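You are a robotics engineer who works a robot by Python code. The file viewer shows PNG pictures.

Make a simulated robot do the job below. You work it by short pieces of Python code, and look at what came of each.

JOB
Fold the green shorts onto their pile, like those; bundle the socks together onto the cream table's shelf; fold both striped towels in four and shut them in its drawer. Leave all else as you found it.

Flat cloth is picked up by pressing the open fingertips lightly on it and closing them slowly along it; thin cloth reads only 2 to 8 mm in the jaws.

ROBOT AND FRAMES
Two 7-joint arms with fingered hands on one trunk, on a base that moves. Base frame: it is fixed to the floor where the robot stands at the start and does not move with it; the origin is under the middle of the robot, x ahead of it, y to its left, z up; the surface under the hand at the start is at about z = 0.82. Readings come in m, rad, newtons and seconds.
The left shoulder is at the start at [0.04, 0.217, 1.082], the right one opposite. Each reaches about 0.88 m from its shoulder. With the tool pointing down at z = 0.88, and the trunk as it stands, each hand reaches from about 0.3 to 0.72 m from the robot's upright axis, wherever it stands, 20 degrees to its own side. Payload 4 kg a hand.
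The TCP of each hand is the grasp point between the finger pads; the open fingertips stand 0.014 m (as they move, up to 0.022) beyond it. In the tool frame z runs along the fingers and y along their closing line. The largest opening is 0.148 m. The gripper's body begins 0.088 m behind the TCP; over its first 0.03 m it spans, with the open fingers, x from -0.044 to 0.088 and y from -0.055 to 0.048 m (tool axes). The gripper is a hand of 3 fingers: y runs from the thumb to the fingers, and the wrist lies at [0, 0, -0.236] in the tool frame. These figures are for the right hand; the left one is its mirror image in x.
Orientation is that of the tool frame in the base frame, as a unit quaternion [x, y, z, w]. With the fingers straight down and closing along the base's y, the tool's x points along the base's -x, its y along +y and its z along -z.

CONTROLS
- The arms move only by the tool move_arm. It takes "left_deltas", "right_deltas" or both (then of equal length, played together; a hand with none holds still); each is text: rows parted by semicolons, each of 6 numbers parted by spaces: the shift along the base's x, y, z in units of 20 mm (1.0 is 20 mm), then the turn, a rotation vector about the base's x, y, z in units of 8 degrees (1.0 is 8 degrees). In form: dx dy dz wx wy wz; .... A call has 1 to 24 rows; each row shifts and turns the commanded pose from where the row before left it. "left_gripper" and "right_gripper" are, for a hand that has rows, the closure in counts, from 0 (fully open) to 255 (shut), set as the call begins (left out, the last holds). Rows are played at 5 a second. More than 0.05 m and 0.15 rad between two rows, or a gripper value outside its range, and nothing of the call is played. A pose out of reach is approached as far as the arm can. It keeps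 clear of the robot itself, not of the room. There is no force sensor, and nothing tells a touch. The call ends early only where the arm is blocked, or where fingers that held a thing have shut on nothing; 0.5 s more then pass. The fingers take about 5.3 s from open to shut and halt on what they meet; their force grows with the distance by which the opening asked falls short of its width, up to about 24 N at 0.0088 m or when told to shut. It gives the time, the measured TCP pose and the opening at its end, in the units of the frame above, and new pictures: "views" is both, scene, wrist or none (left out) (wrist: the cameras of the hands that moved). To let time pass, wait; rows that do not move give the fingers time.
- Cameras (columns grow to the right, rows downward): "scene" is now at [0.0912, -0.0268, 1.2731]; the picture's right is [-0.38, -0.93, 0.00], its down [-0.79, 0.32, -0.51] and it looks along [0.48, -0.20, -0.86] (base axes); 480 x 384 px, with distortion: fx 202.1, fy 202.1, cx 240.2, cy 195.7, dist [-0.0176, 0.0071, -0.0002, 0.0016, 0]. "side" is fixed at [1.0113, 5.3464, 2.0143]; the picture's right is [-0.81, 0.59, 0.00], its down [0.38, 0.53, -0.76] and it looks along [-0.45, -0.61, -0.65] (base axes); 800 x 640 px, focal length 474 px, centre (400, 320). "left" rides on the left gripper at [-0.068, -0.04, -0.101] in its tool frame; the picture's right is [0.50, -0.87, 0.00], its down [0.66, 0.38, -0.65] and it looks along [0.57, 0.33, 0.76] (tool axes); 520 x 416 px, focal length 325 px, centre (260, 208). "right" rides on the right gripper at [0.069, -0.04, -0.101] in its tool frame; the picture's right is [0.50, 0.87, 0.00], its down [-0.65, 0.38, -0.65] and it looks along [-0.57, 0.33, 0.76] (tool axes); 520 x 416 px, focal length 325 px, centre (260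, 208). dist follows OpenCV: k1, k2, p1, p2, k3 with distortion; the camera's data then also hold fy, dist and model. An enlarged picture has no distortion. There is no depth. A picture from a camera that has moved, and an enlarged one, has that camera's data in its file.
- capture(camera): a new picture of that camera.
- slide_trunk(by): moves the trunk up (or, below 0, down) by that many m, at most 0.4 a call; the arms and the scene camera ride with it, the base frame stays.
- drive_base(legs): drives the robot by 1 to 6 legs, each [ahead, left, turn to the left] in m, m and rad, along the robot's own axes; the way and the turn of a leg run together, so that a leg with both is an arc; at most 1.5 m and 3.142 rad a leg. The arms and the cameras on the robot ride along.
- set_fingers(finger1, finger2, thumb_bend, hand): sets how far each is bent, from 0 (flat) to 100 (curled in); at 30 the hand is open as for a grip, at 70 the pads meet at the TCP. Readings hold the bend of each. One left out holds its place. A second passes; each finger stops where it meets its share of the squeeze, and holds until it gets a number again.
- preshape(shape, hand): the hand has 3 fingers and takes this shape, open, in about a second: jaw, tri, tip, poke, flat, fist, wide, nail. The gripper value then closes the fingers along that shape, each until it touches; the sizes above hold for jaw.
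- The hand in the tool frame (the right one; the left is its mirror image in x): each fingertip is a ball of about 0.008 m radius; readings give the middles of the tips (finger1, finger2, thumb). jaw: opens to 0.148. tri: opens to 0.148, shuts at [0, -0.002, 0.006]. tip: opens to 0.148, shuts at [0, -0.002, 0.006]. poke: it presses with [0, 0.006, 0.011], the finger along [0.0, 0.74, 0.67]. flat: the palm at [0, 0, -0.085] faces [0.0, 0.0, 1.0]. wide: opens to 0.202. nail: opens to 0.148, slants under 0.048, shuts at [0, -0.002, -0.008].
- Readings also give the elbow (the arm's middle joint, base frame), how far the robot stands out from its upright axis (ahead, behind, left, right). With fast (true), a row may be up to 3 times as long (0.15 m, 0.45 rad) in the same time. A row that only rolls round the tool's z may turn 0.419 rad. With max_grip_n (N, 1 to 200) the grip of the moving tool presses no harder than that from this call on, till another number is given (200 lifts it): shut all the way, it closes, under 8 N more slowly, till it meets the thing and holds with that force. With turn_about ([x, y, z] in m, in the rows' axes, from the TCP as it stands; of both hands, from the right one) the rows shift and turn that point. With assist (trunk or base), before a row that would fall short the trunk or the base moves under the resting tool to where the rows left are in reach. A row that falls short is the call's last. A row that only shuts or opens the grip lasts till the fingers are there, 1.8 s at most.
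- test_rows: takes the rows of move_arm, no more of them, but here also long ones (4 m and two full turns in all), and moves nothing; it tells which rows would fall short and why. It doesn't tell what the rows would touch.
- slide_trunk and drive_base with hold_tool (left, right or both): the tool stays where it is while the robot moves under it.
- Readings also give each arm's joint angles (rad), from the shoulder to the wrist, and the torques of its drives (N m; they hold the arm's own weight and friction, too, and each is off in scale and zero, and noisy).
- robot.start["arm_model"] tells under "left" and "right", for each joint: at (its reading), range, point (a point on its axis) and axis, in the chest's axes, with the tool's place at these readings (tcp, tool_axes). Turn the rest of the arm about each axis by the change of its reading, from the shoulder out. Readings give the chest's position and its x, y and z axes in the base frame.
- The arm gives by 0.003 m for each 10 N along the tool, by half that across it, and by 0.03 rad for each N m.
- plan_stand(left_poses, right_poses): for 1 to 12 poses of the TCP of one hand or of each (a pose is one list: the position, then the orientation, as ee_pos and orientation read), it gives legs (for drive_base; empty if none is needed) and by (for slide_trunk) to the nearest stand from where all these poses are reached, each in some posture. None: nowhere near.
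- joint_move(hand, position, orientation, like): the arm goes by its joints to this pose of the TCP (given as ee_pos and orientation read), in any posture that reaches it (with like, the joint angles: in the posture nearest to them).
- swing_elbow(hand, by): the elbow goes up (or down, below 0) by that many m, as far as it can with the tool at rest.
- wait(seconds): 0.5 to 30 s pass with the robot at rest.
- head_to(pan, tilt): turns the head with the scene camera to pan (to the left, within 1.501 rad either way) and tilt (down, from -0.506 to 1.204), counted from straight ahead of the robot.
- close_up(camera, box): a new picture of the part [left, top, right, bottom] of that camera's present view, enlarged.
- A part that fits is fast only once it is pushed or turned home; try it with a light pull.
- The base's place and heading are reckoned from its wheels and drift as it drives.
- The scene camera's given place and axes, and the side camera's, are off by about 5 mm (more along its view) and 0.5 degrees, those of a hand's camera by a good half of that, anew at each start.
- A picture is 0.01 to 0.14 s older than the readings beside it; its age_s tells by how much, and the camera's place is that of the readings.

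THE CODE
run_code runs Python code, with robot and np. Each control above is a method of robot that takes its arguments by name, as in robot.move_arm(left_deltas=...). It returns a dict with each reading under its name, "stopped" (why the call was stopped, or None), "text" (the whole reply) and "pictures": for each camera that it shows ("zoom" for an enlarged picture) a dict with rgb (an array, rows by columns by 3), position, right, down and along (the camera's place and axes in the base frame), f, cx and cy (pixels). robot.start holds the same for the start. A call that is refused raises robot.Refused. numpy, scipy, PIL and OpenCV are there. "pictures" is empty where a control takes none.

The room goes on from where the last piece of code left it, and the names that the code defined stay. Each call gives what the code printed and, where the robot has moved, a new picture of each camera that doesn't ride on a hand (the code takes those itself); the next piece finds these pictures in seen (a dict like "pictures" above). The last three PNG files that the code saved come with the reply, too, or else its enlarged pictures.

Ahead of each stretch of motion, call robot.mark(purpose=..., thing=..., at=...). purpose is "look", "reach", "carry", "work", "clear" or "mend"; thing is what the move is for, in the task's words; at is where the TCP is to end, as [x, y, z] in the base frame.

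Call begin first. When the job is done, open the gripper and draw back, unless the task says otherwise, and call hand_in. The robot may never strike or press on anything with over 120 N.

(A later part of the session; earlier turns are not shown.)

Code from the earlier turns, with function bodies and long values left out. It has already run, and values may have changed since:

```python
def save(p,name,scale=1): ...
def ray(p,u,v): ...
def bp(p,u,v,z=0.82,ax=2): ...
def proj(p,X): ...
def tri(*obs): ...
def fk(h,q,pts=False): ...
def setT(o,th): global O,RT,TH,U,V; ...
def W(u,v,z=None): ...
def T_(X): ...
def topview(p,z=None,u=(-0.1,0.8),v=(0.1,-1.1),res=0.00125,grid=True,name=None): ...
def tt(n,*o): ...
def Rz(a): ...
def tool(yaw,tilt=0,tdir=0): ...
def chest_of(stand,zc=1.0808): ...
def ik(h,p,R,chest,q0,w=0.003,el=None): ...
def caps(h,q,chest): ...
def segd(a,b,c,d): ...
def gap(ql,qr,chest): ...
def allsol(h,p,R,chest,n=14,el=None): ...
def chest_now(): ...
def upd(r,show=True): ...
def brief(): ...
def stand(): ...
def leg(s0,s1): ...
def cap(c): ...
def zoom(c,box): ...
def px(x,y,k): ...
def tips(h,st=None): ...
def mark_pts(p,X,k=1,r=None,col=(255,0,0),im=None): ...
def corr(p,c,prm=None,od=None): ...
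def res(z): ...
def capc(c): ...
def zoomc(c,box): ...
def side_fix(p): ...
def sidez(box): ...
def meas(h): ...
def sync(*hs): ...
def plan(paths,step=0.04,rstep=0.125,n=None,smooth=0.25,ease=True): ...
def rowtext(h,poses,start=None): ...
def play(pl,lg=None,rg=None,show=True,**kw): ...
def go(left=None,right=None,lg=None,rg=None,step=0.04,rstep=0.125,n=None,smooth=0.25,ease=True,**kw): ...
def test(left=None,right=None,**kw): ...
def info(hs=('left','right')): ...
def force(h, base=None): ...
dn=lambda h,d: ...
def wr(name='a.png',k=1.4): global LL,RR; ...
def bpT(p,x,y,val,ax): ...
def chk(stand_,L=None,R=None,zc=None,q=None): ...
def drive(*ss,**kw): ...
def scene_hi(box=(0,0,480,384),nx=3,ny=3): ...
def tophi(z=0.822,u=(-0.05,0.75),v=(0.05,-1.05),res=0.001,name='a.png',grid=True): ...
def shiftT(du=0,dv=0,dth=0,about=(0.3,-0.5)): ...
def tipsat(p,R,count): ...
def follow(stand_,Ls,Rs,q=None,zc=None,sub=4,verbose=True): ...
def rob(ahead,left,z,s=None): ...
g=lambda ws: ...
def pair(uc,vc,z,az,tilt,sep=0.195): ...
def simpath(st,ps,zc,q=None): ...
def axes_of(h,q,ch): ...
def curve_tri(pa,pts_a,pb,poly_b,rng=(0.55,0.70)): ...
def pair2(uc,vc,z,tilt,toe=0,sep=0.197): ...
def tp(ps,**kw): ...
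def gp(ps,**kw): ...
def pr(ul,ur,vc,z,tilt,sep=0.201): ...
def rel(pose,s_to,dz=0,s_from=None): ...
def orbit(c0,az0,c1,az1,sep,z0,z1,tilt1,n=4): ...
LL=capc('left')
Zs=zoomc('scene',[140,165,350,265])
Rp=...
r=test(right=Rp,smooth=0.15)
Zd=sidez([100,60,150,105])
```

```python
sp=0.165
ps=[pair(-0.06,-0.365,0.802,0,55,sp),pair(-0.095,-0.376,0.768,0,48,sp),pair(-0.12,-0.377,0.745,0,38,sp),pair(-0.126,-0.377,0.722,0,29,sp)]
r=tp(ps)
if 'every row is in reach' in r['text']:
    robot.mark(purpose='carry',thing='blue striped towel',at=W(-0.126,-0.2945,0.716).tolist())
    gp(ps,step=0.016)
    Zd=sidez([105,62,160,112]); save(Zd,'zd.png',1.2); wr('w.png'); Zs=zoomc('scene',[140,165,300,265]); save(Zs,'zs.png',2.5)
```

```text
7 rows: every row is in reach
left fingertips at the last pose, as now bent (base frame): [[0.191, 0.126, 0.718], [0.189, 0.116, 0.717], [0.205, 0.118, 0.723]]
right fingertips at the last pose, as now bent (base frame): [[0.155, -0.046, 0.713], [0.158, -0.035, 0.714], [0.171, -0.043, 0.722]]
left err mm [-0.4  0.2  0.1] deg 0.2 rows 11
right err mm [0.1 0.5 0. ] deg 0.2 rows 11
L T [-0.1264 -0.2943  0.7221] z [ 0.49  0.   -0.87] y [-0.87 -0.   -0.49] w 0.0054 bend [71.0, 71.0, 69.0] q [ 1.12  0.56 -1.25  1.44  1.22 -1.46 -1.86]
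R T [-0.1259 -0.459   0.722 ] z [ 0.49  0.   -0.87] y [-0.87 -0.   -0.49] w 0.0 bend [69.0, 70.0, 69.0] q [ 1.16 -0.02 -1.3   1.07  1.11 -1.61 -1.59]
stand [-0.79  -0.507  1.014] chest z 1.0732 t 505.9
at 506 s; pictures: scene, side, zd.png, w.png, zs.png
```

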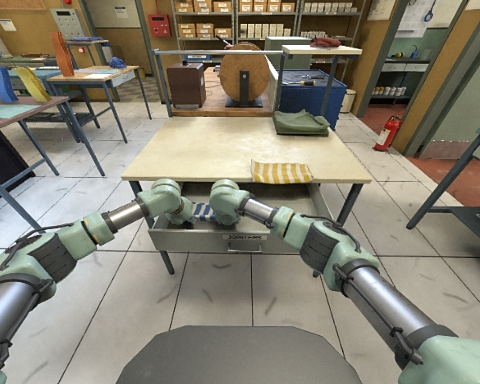

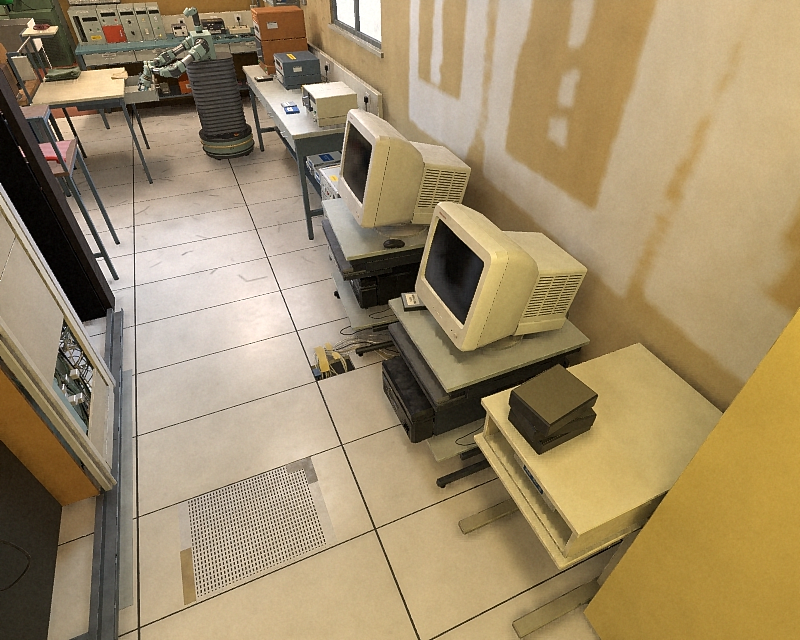

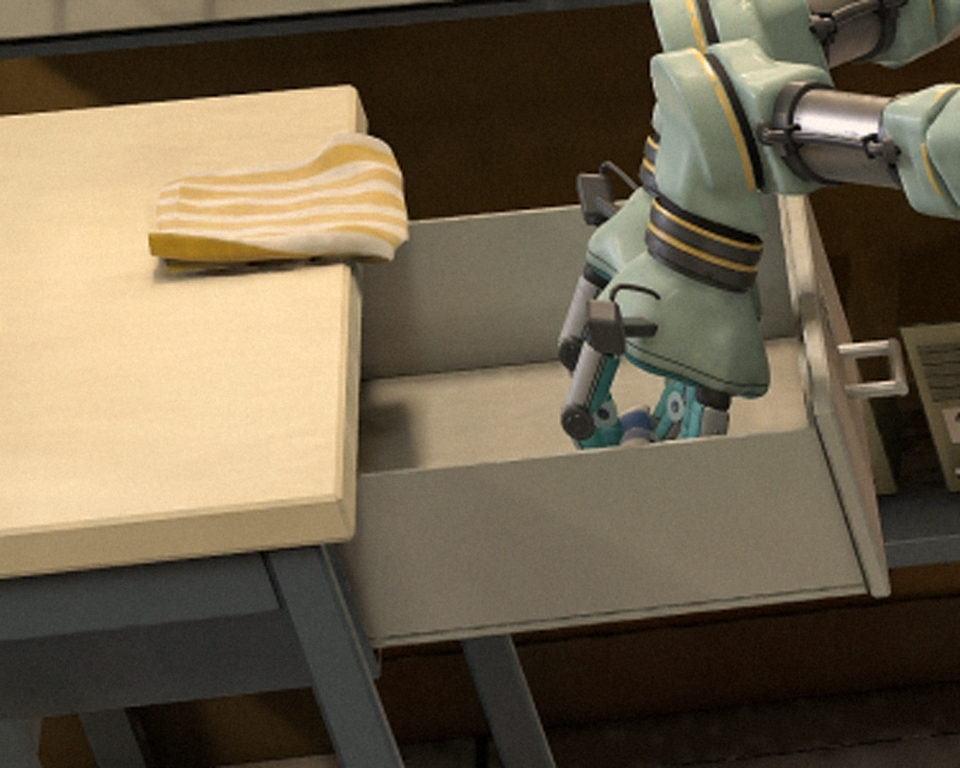

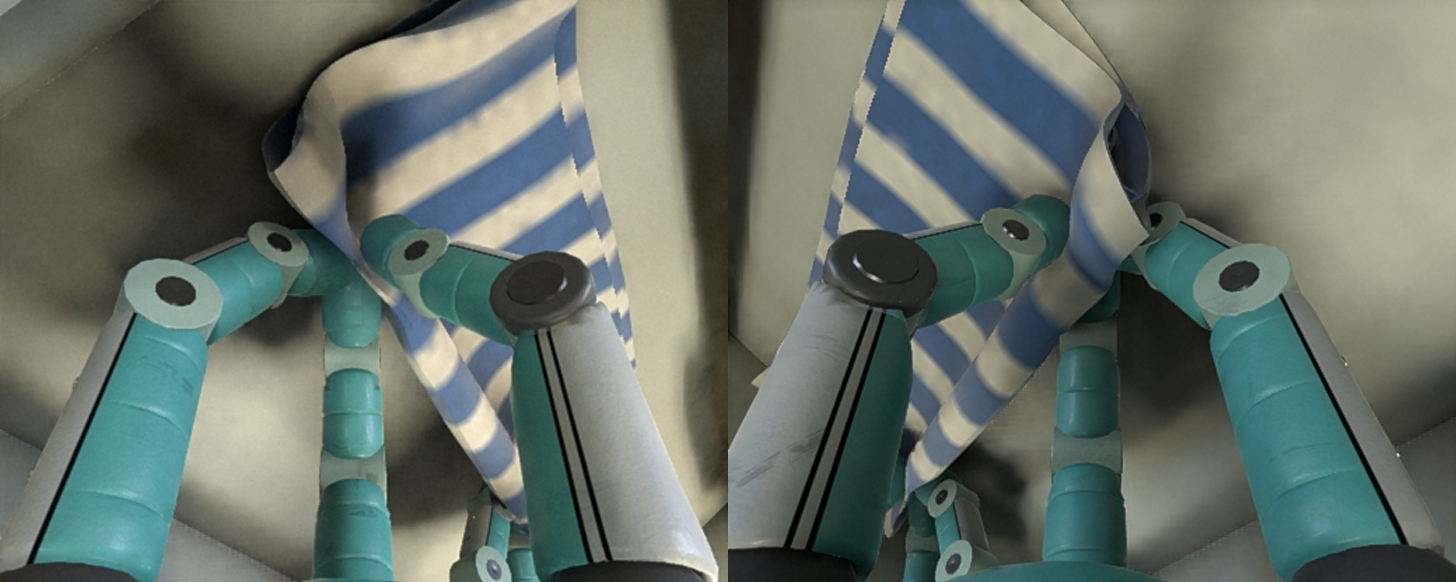

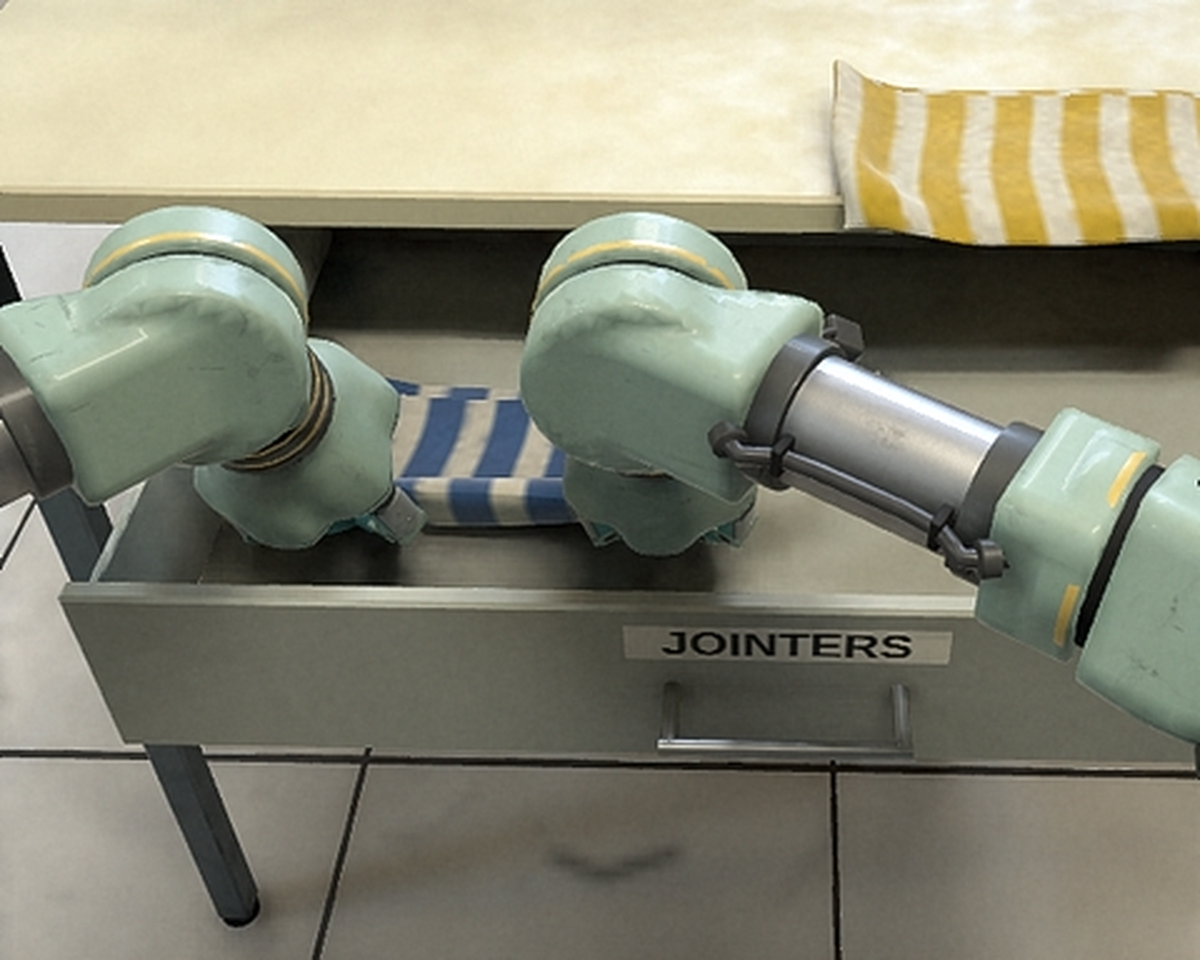

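```python
gp([pair(-0.130,-0.377,0.716,0,28,sp)],step=0.012,show=False)
robot.mark(purpose='clear',thing='blue striped towel',at=W(-0.15,-0.2945,0.78).tolist())
for h in ('left','right'): upd(robot.set_fingers(finger1=66,finger2=66,thumb_bend=46,hand=h),show=False)
ps=[pair(-0.152,-0.377,0.718,0,18,sp),pair(-0.155,-0.377,0.76,0,22,sp),pair(-0.125,-0.45,0.81,0,45,0.16),pair(-0.075,-0.652,0.808,0,66,0.15)]
r=tp(ps,smooth=0.15)
if 'every row is in reach' in r['text']:
    gp(ps[:2],step=0.015,smooth=0.15,show=False)
    robot.mark(purpose='reach',thing='yellow striped towel',at=W(-0.022,-0.577,0.826).tolist())
    gp(ps[2:],step=0.035)
    wr('w.png'); Zs=zoomc('scene',[140,150,350,265]); save(Zs,'zs.png',3); Zd=sidez([100,55,150,100]); save(Zd,'zd.png',1.2)
```

```text
left err mm [-0.4  0.3  1. ] deg 0.2 rows 1
right err mm [0.2 0.4 0. ] deg 0.3 rows 1
12 rows: every row is in reach
left fingertips at the last pose, as now bent (base frame): [[0.185, -0.154, 0.799], [0.179, -0.179, 0.799], [0.206, -0.172, 0.854]]
right fingertips at the last pose, as now bent (base frame): [[0.147, -0.326, 0.798], [0.152, -0.301, 0.798], [0.171, -0.318, 0.846]]
left err mm [-0.4  0.3  0.4] deg 0.1 rows 6
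right err mm [ 0.5  0.2 -0.3] deg 0.2 rows 6
left err mm [-0.4  0.2  1.1] deg 0.1 rows 11
right err mm [0.4 0.6 0.1] deg 0.2 rows 11
L T [-0.0754 -0.5768  0.8091] z [ 0.91  0.   -0.41] y [-0.41 -0.   -0.91] w 0.0466 bend [66.0, 66.0, 46.0] q [ 1.13 -0.02 -1.42  1.22  0.39 -1.46 -1.3 ]
R T [-0.0746 -0.7264  0.8081] z [ 0.91 -0.   -0.41] y [-0.41  0.   -0.91] w 0.0469 bend [66.0, 66.0, 46.0] q [ 1.05  0.69 -1.31  1.66  0.39 -1.14 -1.5 ]
stand [-0.79  -0.507  1.014] chest z 1.0732 t 514.9
at 515 s; pictures: scene, side, w.png, zs.png, zd.png
```

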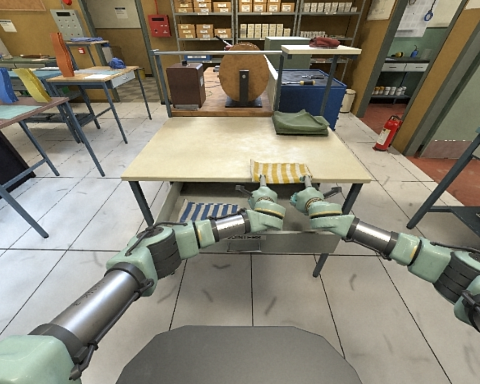

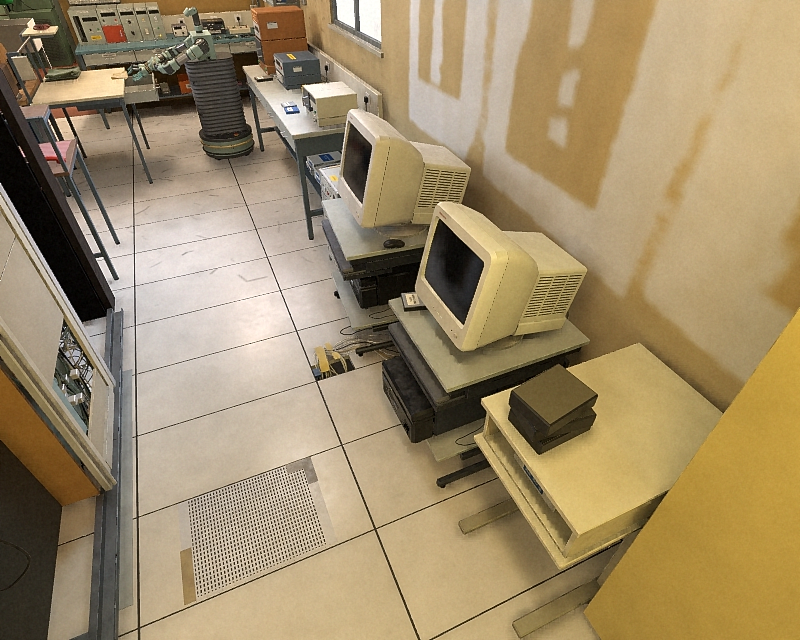

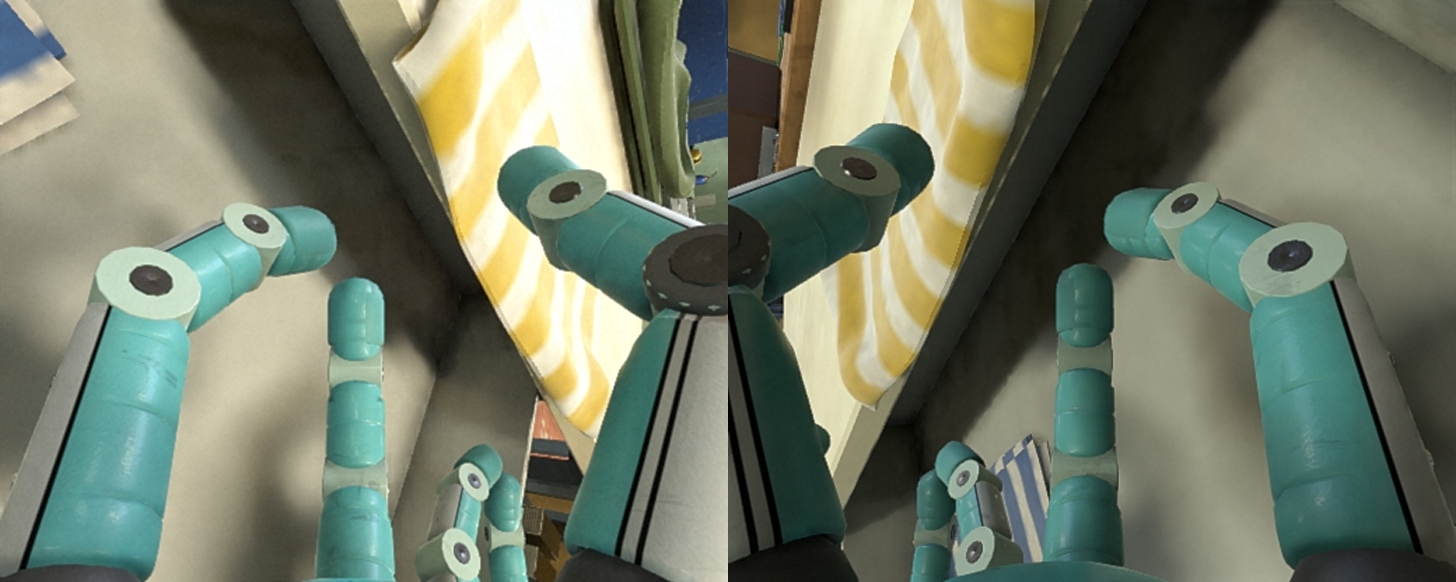

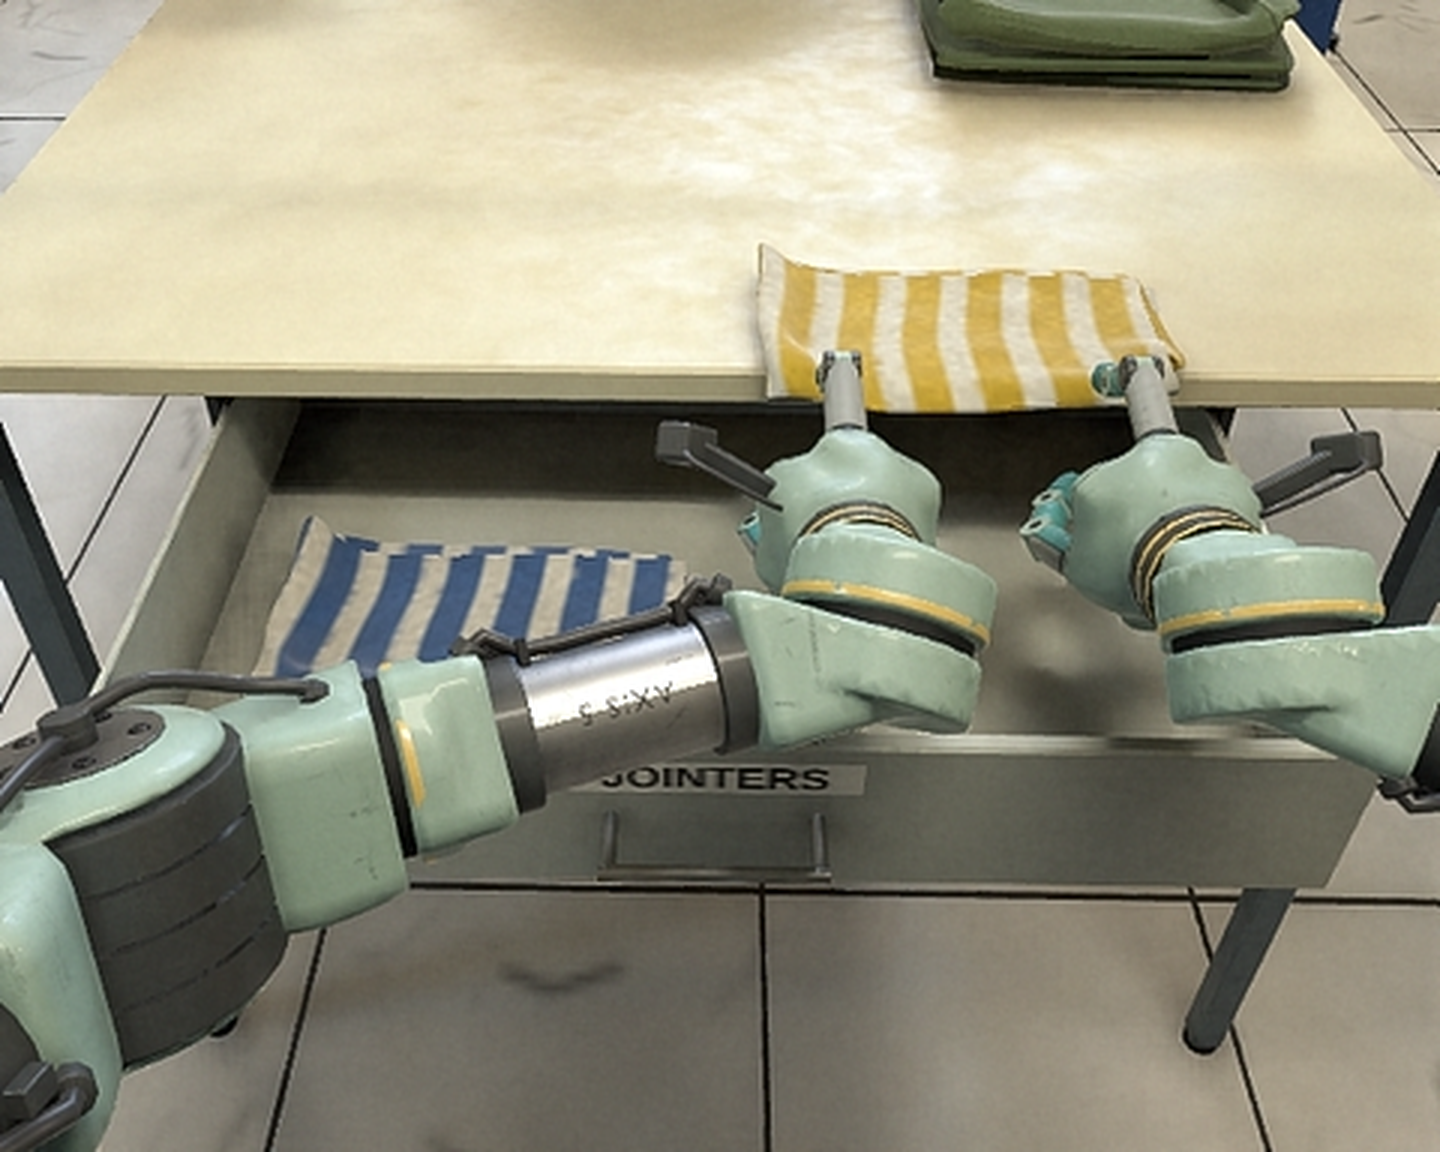

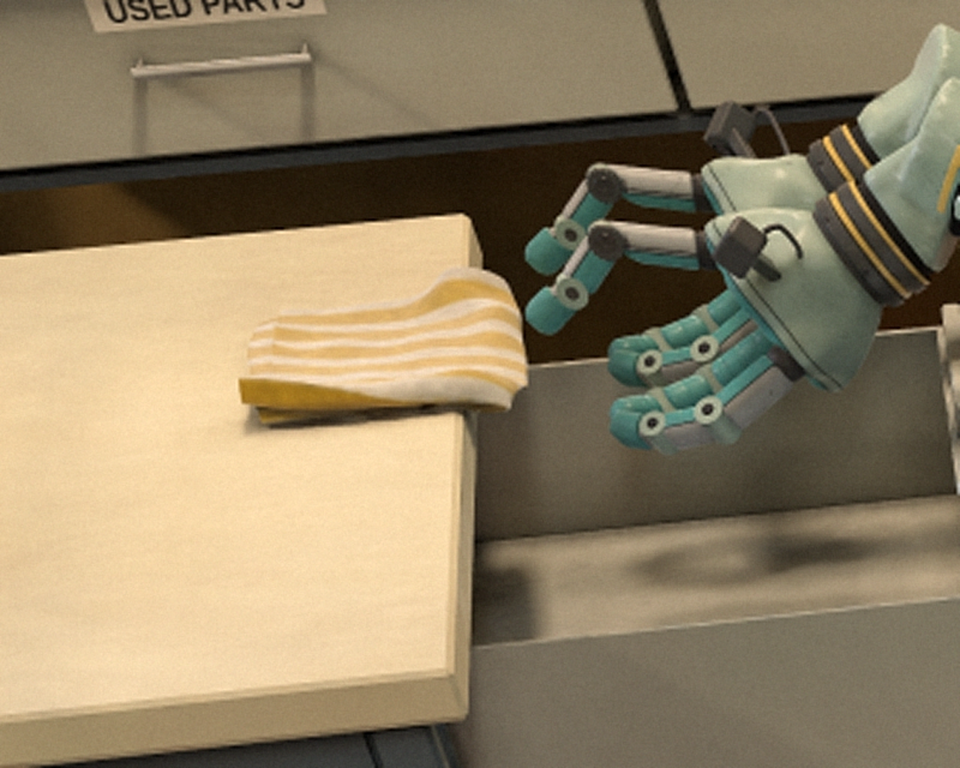

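```python
go(left=[(W(-0.022,-0.580,0.809),tool(90,66,0)),(W(-0.020,-0.580,0.825),tool(90,64,0))],right=[(W(-0.023,-0.728,0.812),tool(90,66,0)),(W(-0.021,-0.728,0.827),tool(90,64,0))],smooth=0.15,step=0.018)
wr('w0.png')
for h in ('left','right'): upd(robot.set_fingers(finger1=68,finger2=68,thumb_bend=72,hand=h),show=False)
go(left=[(None,None)],right=[(None,None)],lg=255,rg=255)
info(); wr('w.png'); Zd=sidez([100,55,150,100]); save(Zd,'zd.png',1.2)
```

```text
left err mm [-0.1  0.   0.5] deg 0.3 rows 5
right err mm [0.7 0.5 0.1] deg 0.2 rows 5
L T [-0.0201 -0.58    0.8255] z [ 0.9   0.   -0.44] y [-0.44  0.   -0.9 ] w 0.0466 bend [66.0, 66.0, 46.0] q [ 1.24 -0.13 -1.43  0.89  0.45 -1.2  -1.45]
R T [-0.0203 -0.7275  0.8271] z [ 0.9   0.   -0.44] y [-0.44  0.   -0.9 ] w 0.0469 bend [66.0, 66.0, 46.0] q [ 1.18  0.61 -1.34  1.42  0.51 -1.01 -1.64]
stand [-0.79  -0.507  1.014] chest z 1.0732 t 516.3
left err mm [-0.5  0.1  1.4] deg 0.3 rows 1
right err mm [0.6 0.9 0.3] deg 0.2 rows 1
L T [-0.0205 -0.5799  0.8264] z [ 0.9   0.   -0.44] y [-0.44  0.   -0.9 ] w 0.0 bend [69.0, 70.0, 70.0] q [ 1.24 -0.12 -1.43  0.89  0.45 -1.21 -1.45]
R T [-0.0204 -0.7271  0.8273] z [ 0.9   0.   -0.44] y [-0.44  0.   -0.9 ] w 0.0 bend [70.0, 70.0, 69.0] q [ 1.18  0.6  -1.34  1.42  0.51 -1.01 -1.64]
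stand [-0.79  -0.507  1.014] chest z 1.0732 t 521.0
left tips [[-0.0154, -0.5751, 0.8183], [-0.0162, -0.585, 0.82], [-0.0081, -0.5794, 0.8335]] tq [24.05, 0.6, 3.59, 0.77, -0.57, -0.28, 0.0] loc [[-0.0047, 0.0051, 0.0082], [0.0052, 0.0038, 0.0067], [-0.0005, -0.0118, 0.0081]]
right tips [[-0.0162, -0.7323, 0.8213], [-0.0149, -0.7218, 0.8202], [-0.0085, -0.727, 0.8362]] tq [19.66, 1.76, 6.64, 0.27, -0.78, -0.36, 0.08] loc [[0.0052, 0.0035, 0.0064], [-0.0053, 0.004, 0.0081], [-0.0001, -0.0132, 0.0068]]
at 523 s; pictures: scene, side, w0.png, w.png, zd.png
```

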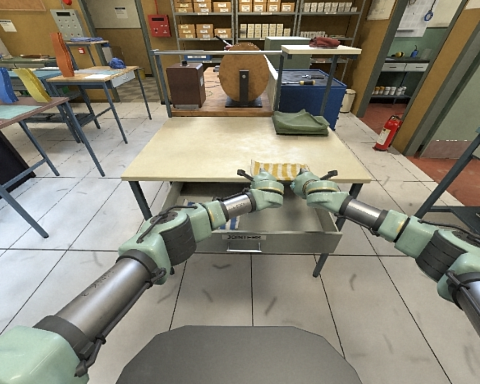

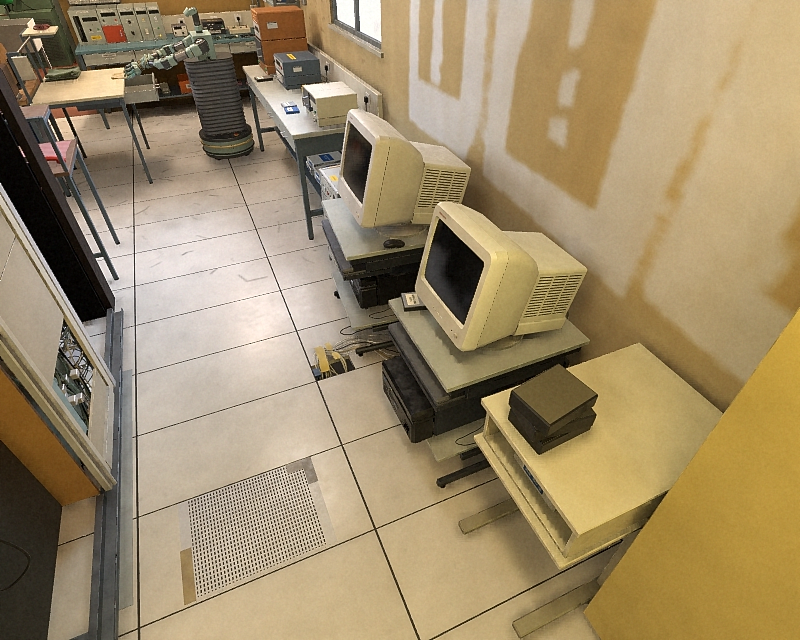

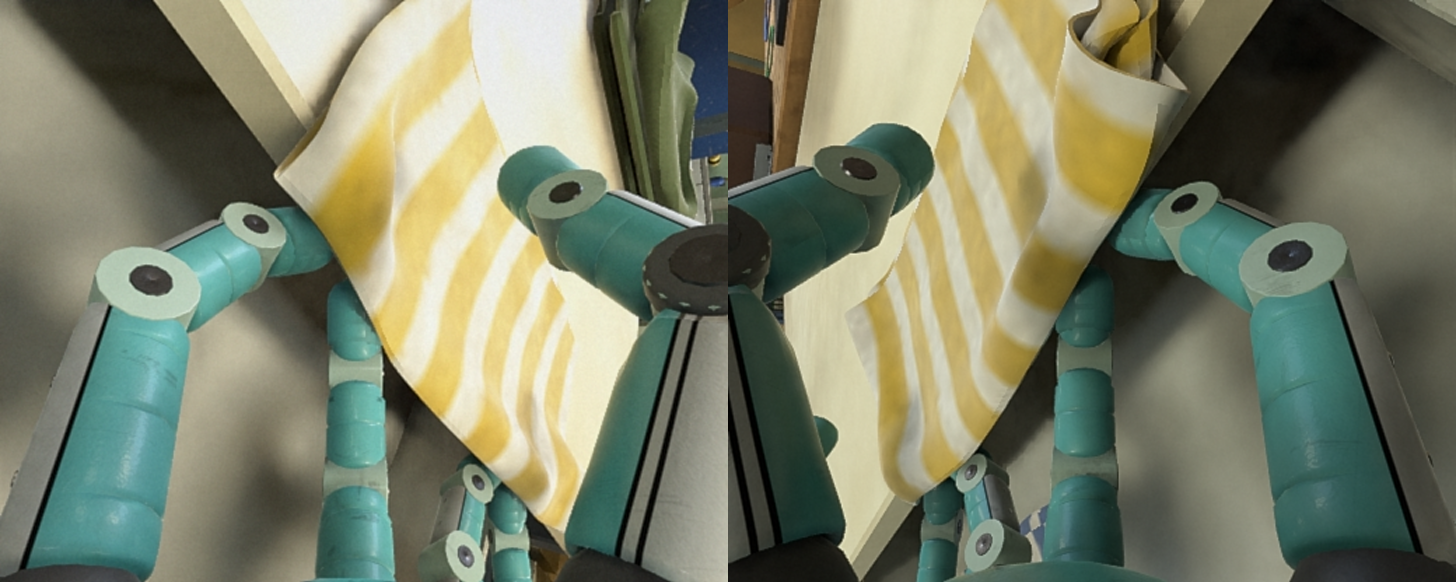

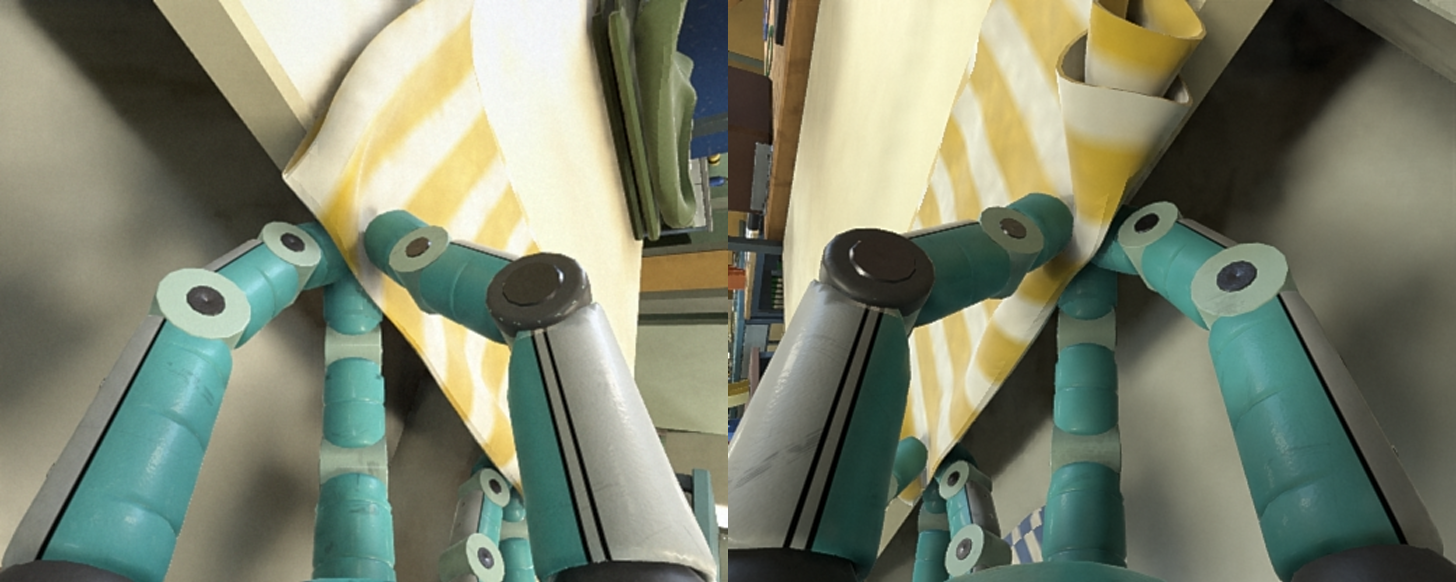

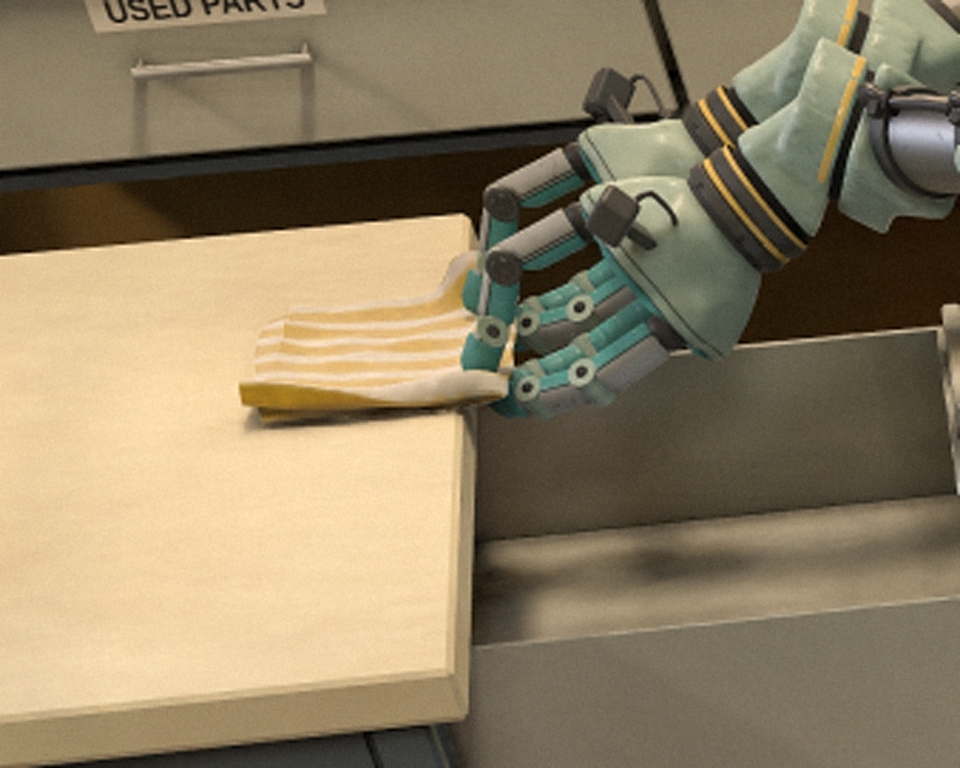

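```python
sp=0.148; vy=-0.65
ps=[pair(-0.06,vy,0.802,0,55,sp),pair(-0.095,vy,0.768,0,48,sp),pair(-0.12,vy,0.745,0,38,sp),pair(-0.130,vy,0.717,0,28,sp)]
r=tp(ps)
if 'every row is in reach' in r['text']:
    robot.mark(purpose='carry',thing='yellow striped towel',at=W(-0.13,-0.576,0.717).tolist())
    gp(ps,step=0.016)
    wr('w.png'); Zs=zoomc('scene',[160,165,350,265]); save(Zs,'zs.png',2.5)
```

```text
7 rows: every row is in reach
left fingertips at the last pose, as now bent (base frame): [[0.127, -0.148, 0.708], [0.125, -0.158, 0.71], [0.141, -0.156, 0.716]]
right fingertips at the last pose, as now bent (base frame): [[0.093, -0.302, 0.709], [0.096, -0.293, 0.708], [0.108, -0.301, 0.716]]
left err mm [-0.7  0.9  0.5] deg 0.2 rows 11
right err mm [0.5 1.1 0.8] deg 0.3 rows 11
L T [-0.1307 -0.5751  0.7175] z [ 0.47  0.   -0.88] y [-0.88  0.   -0.47] w 0.0 bend [69.0, 70.0, 70.0] q [ 1.14 -0.11 -1.25  0.98  1.07 -1.61 -1.64]
R T [-0.1295 -0.7229  0.7178] z [ 0.47  0.   -0.88] y [-0.88 -0.   -0.47] w 0.0 bend [70.0, 70.0, 69.0] q [ 1.22  0.62 -1.45  1.46  1.28 -1.35 -1.8 ]
stand [-0.79  -0.507  1.014] chest z 1.0732 t 530.0
at 532 s; pictures: scene, side, w.png, zs.png
```

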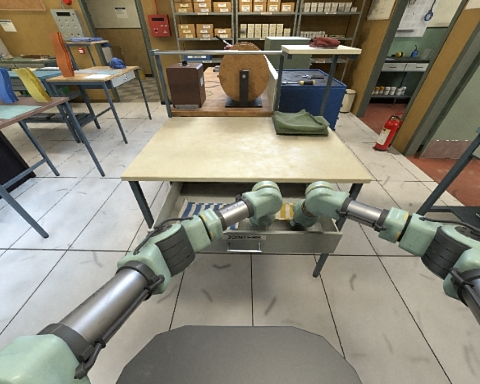

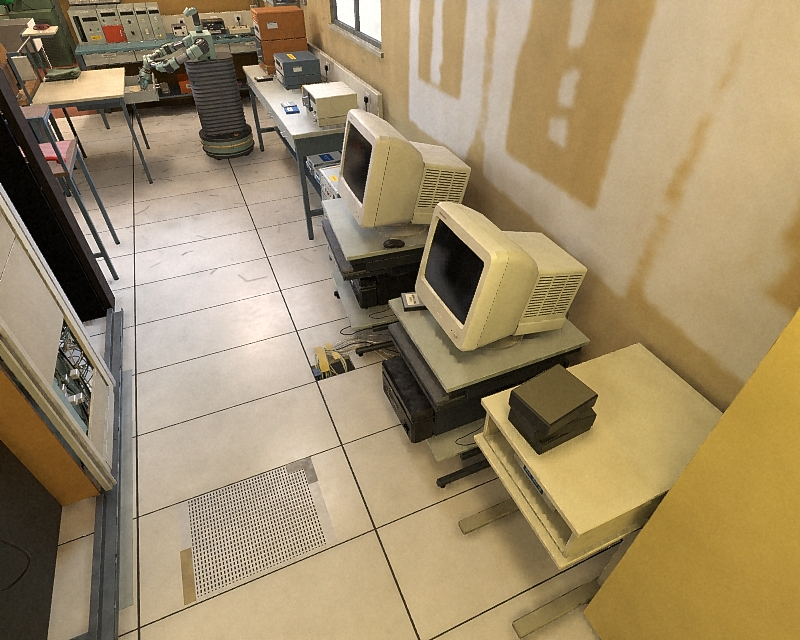

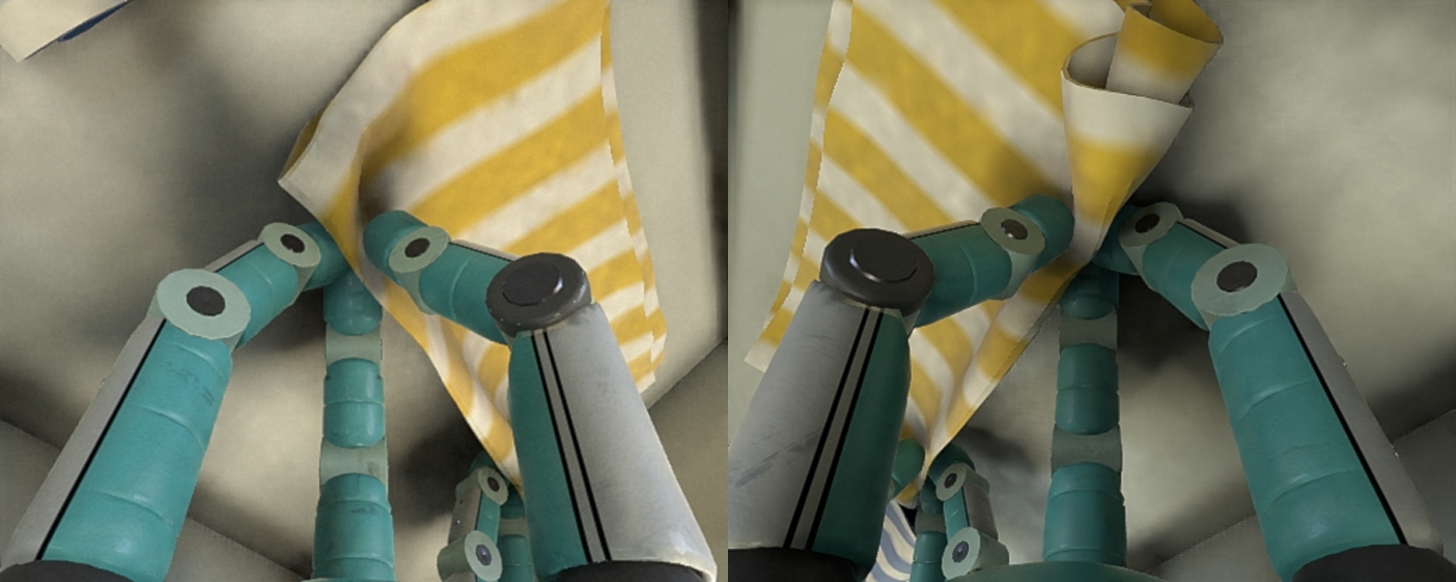

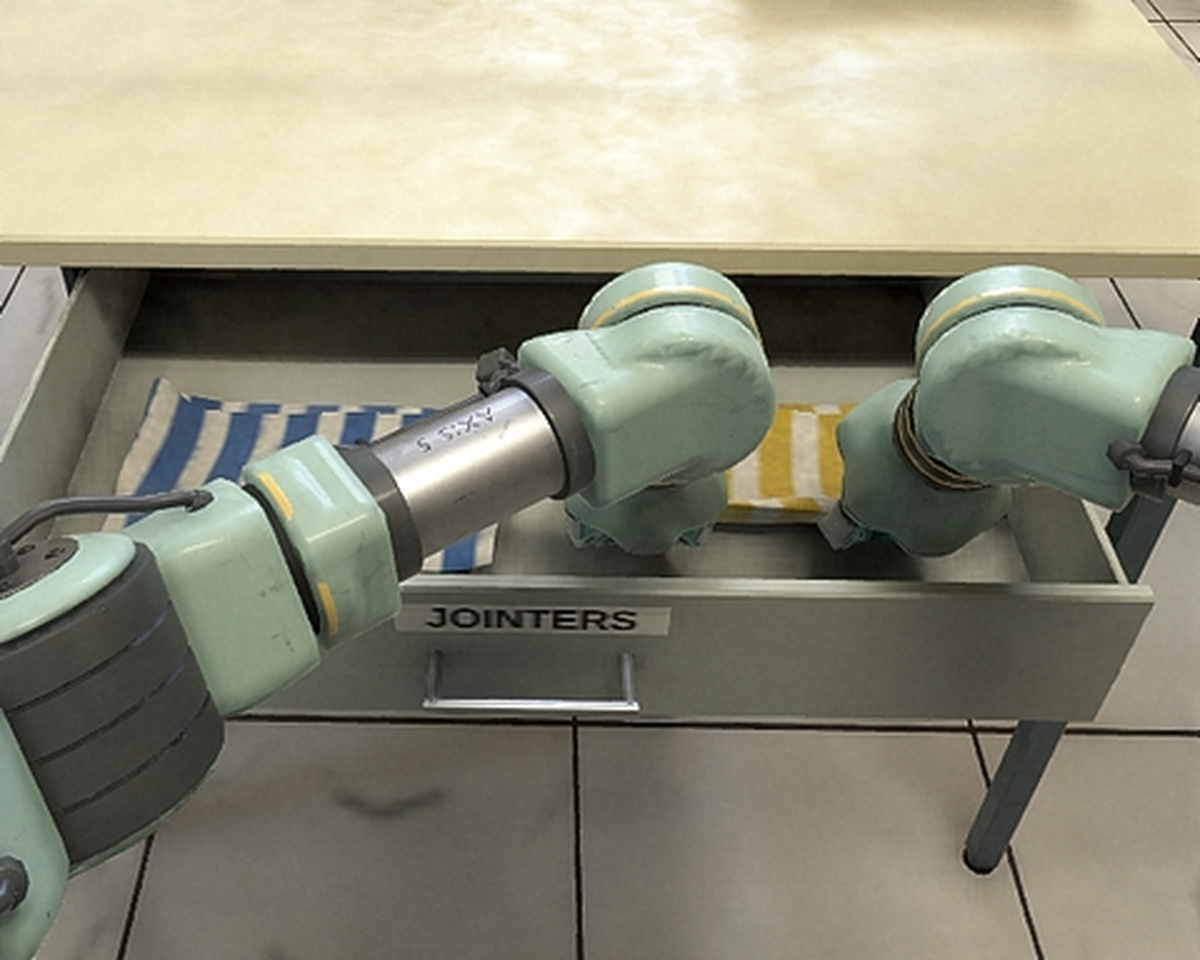

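```python
robot.mark(purpose='clear',thing='yellow striped towel',at=W(-0.17,-0.576,0.87).tolist())
for h in ('left','right'): upd(robot.set_fingers(finger1=66,finger2=66,thumb_bend=46,hand=h),show=False)
ps=[pair(-0.152,vy,0.719,0,18,sp),pair(-0.155,vy,0.76,0,22,sp)]
Lp=[(W(-0.16,-0.54,0.85),tool(90,32,0)),(W(-0.24,-0.40,0.89),tool(90,38,0)),(W(-0.31,-0.26,0.90),tool(90,42,0))]
Rp=[(W(-0.17,-0.715,0.85),tool(90,32,0)),(W(-0.26,-0.68,0.865),tool(90,40,0)),(W(-0.305,-0.64,0.80),tool(90,52,0))]
r=test(left=[p[0] for p in ps]+Lp,right=[p[1] for p in ps]+Rp,smooth=0.15)
if 'every row is in reach' in r['text']:
    gp(ps,step=0.015,smooth=0.15,show=False)
    robot.mark(purpose='reach',thing='drawer',at=W(-0.27,-0.62,0.725).tolist())
    go(left=Lp,right=Rp,step=0.035,smooth=0.2)
    wr('w.png'); Zs=zoomc('scene',[150,170,340,255]); save(Zs,'zs.png',3); Zd=sidez([105,62,165,112]); save(Zd,'zd.png',1.2)
```

```text
14 rows: every row is in reach
left fingertips at the last pose, as now bent (base frame): [[0.023, 0.208, 0.892], [0.017, 0.183, 0.892], [0.063, 0.186, 0.931]]
right fingertips at the last pose, as now bent (base frame): [[-0.06, -0.19, 0.79], [-0.053, -0.163, 0.791], [-0.023, -0.185, 0.833]]
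left err mm [-0.7  1.5  0.8] deg 0.2 rows 6
right err mm [1.  0.6 0. ] deg 0.3 rows 6
left err mm [-0.4  0.6  0.2] deg 0.4 rows 13
right err mm [ 0.7 -0.5 -0.2] deg 0.2 rows 13
L T [-0.3104 -0.2594  0.9002] z [ 0.67 -0.   -0.74] y [-0.74  0.   -0.67] w 0.0462 bend [66.0, 66.0, 46.0] q [ 1.14  0.98 -1.02  2.47  1.54 -2.08 -1.18]
R T [-0.3043 -0.6405  0.7998] z [ 0.79 -0.   -0.62] y [-0.62 -0.   -0.79] w 0.0462 bend [66.0, 66.0, 46.0] q [ 1.21  0.65 -1.69  2.41  0.99 -2.17 -0.67]
stand [-0.79  -0.507  1.014] chest z 1.0732 t 541.4
at 541 s; pictures: scene, side, w.png, zs.png, zd.png
```

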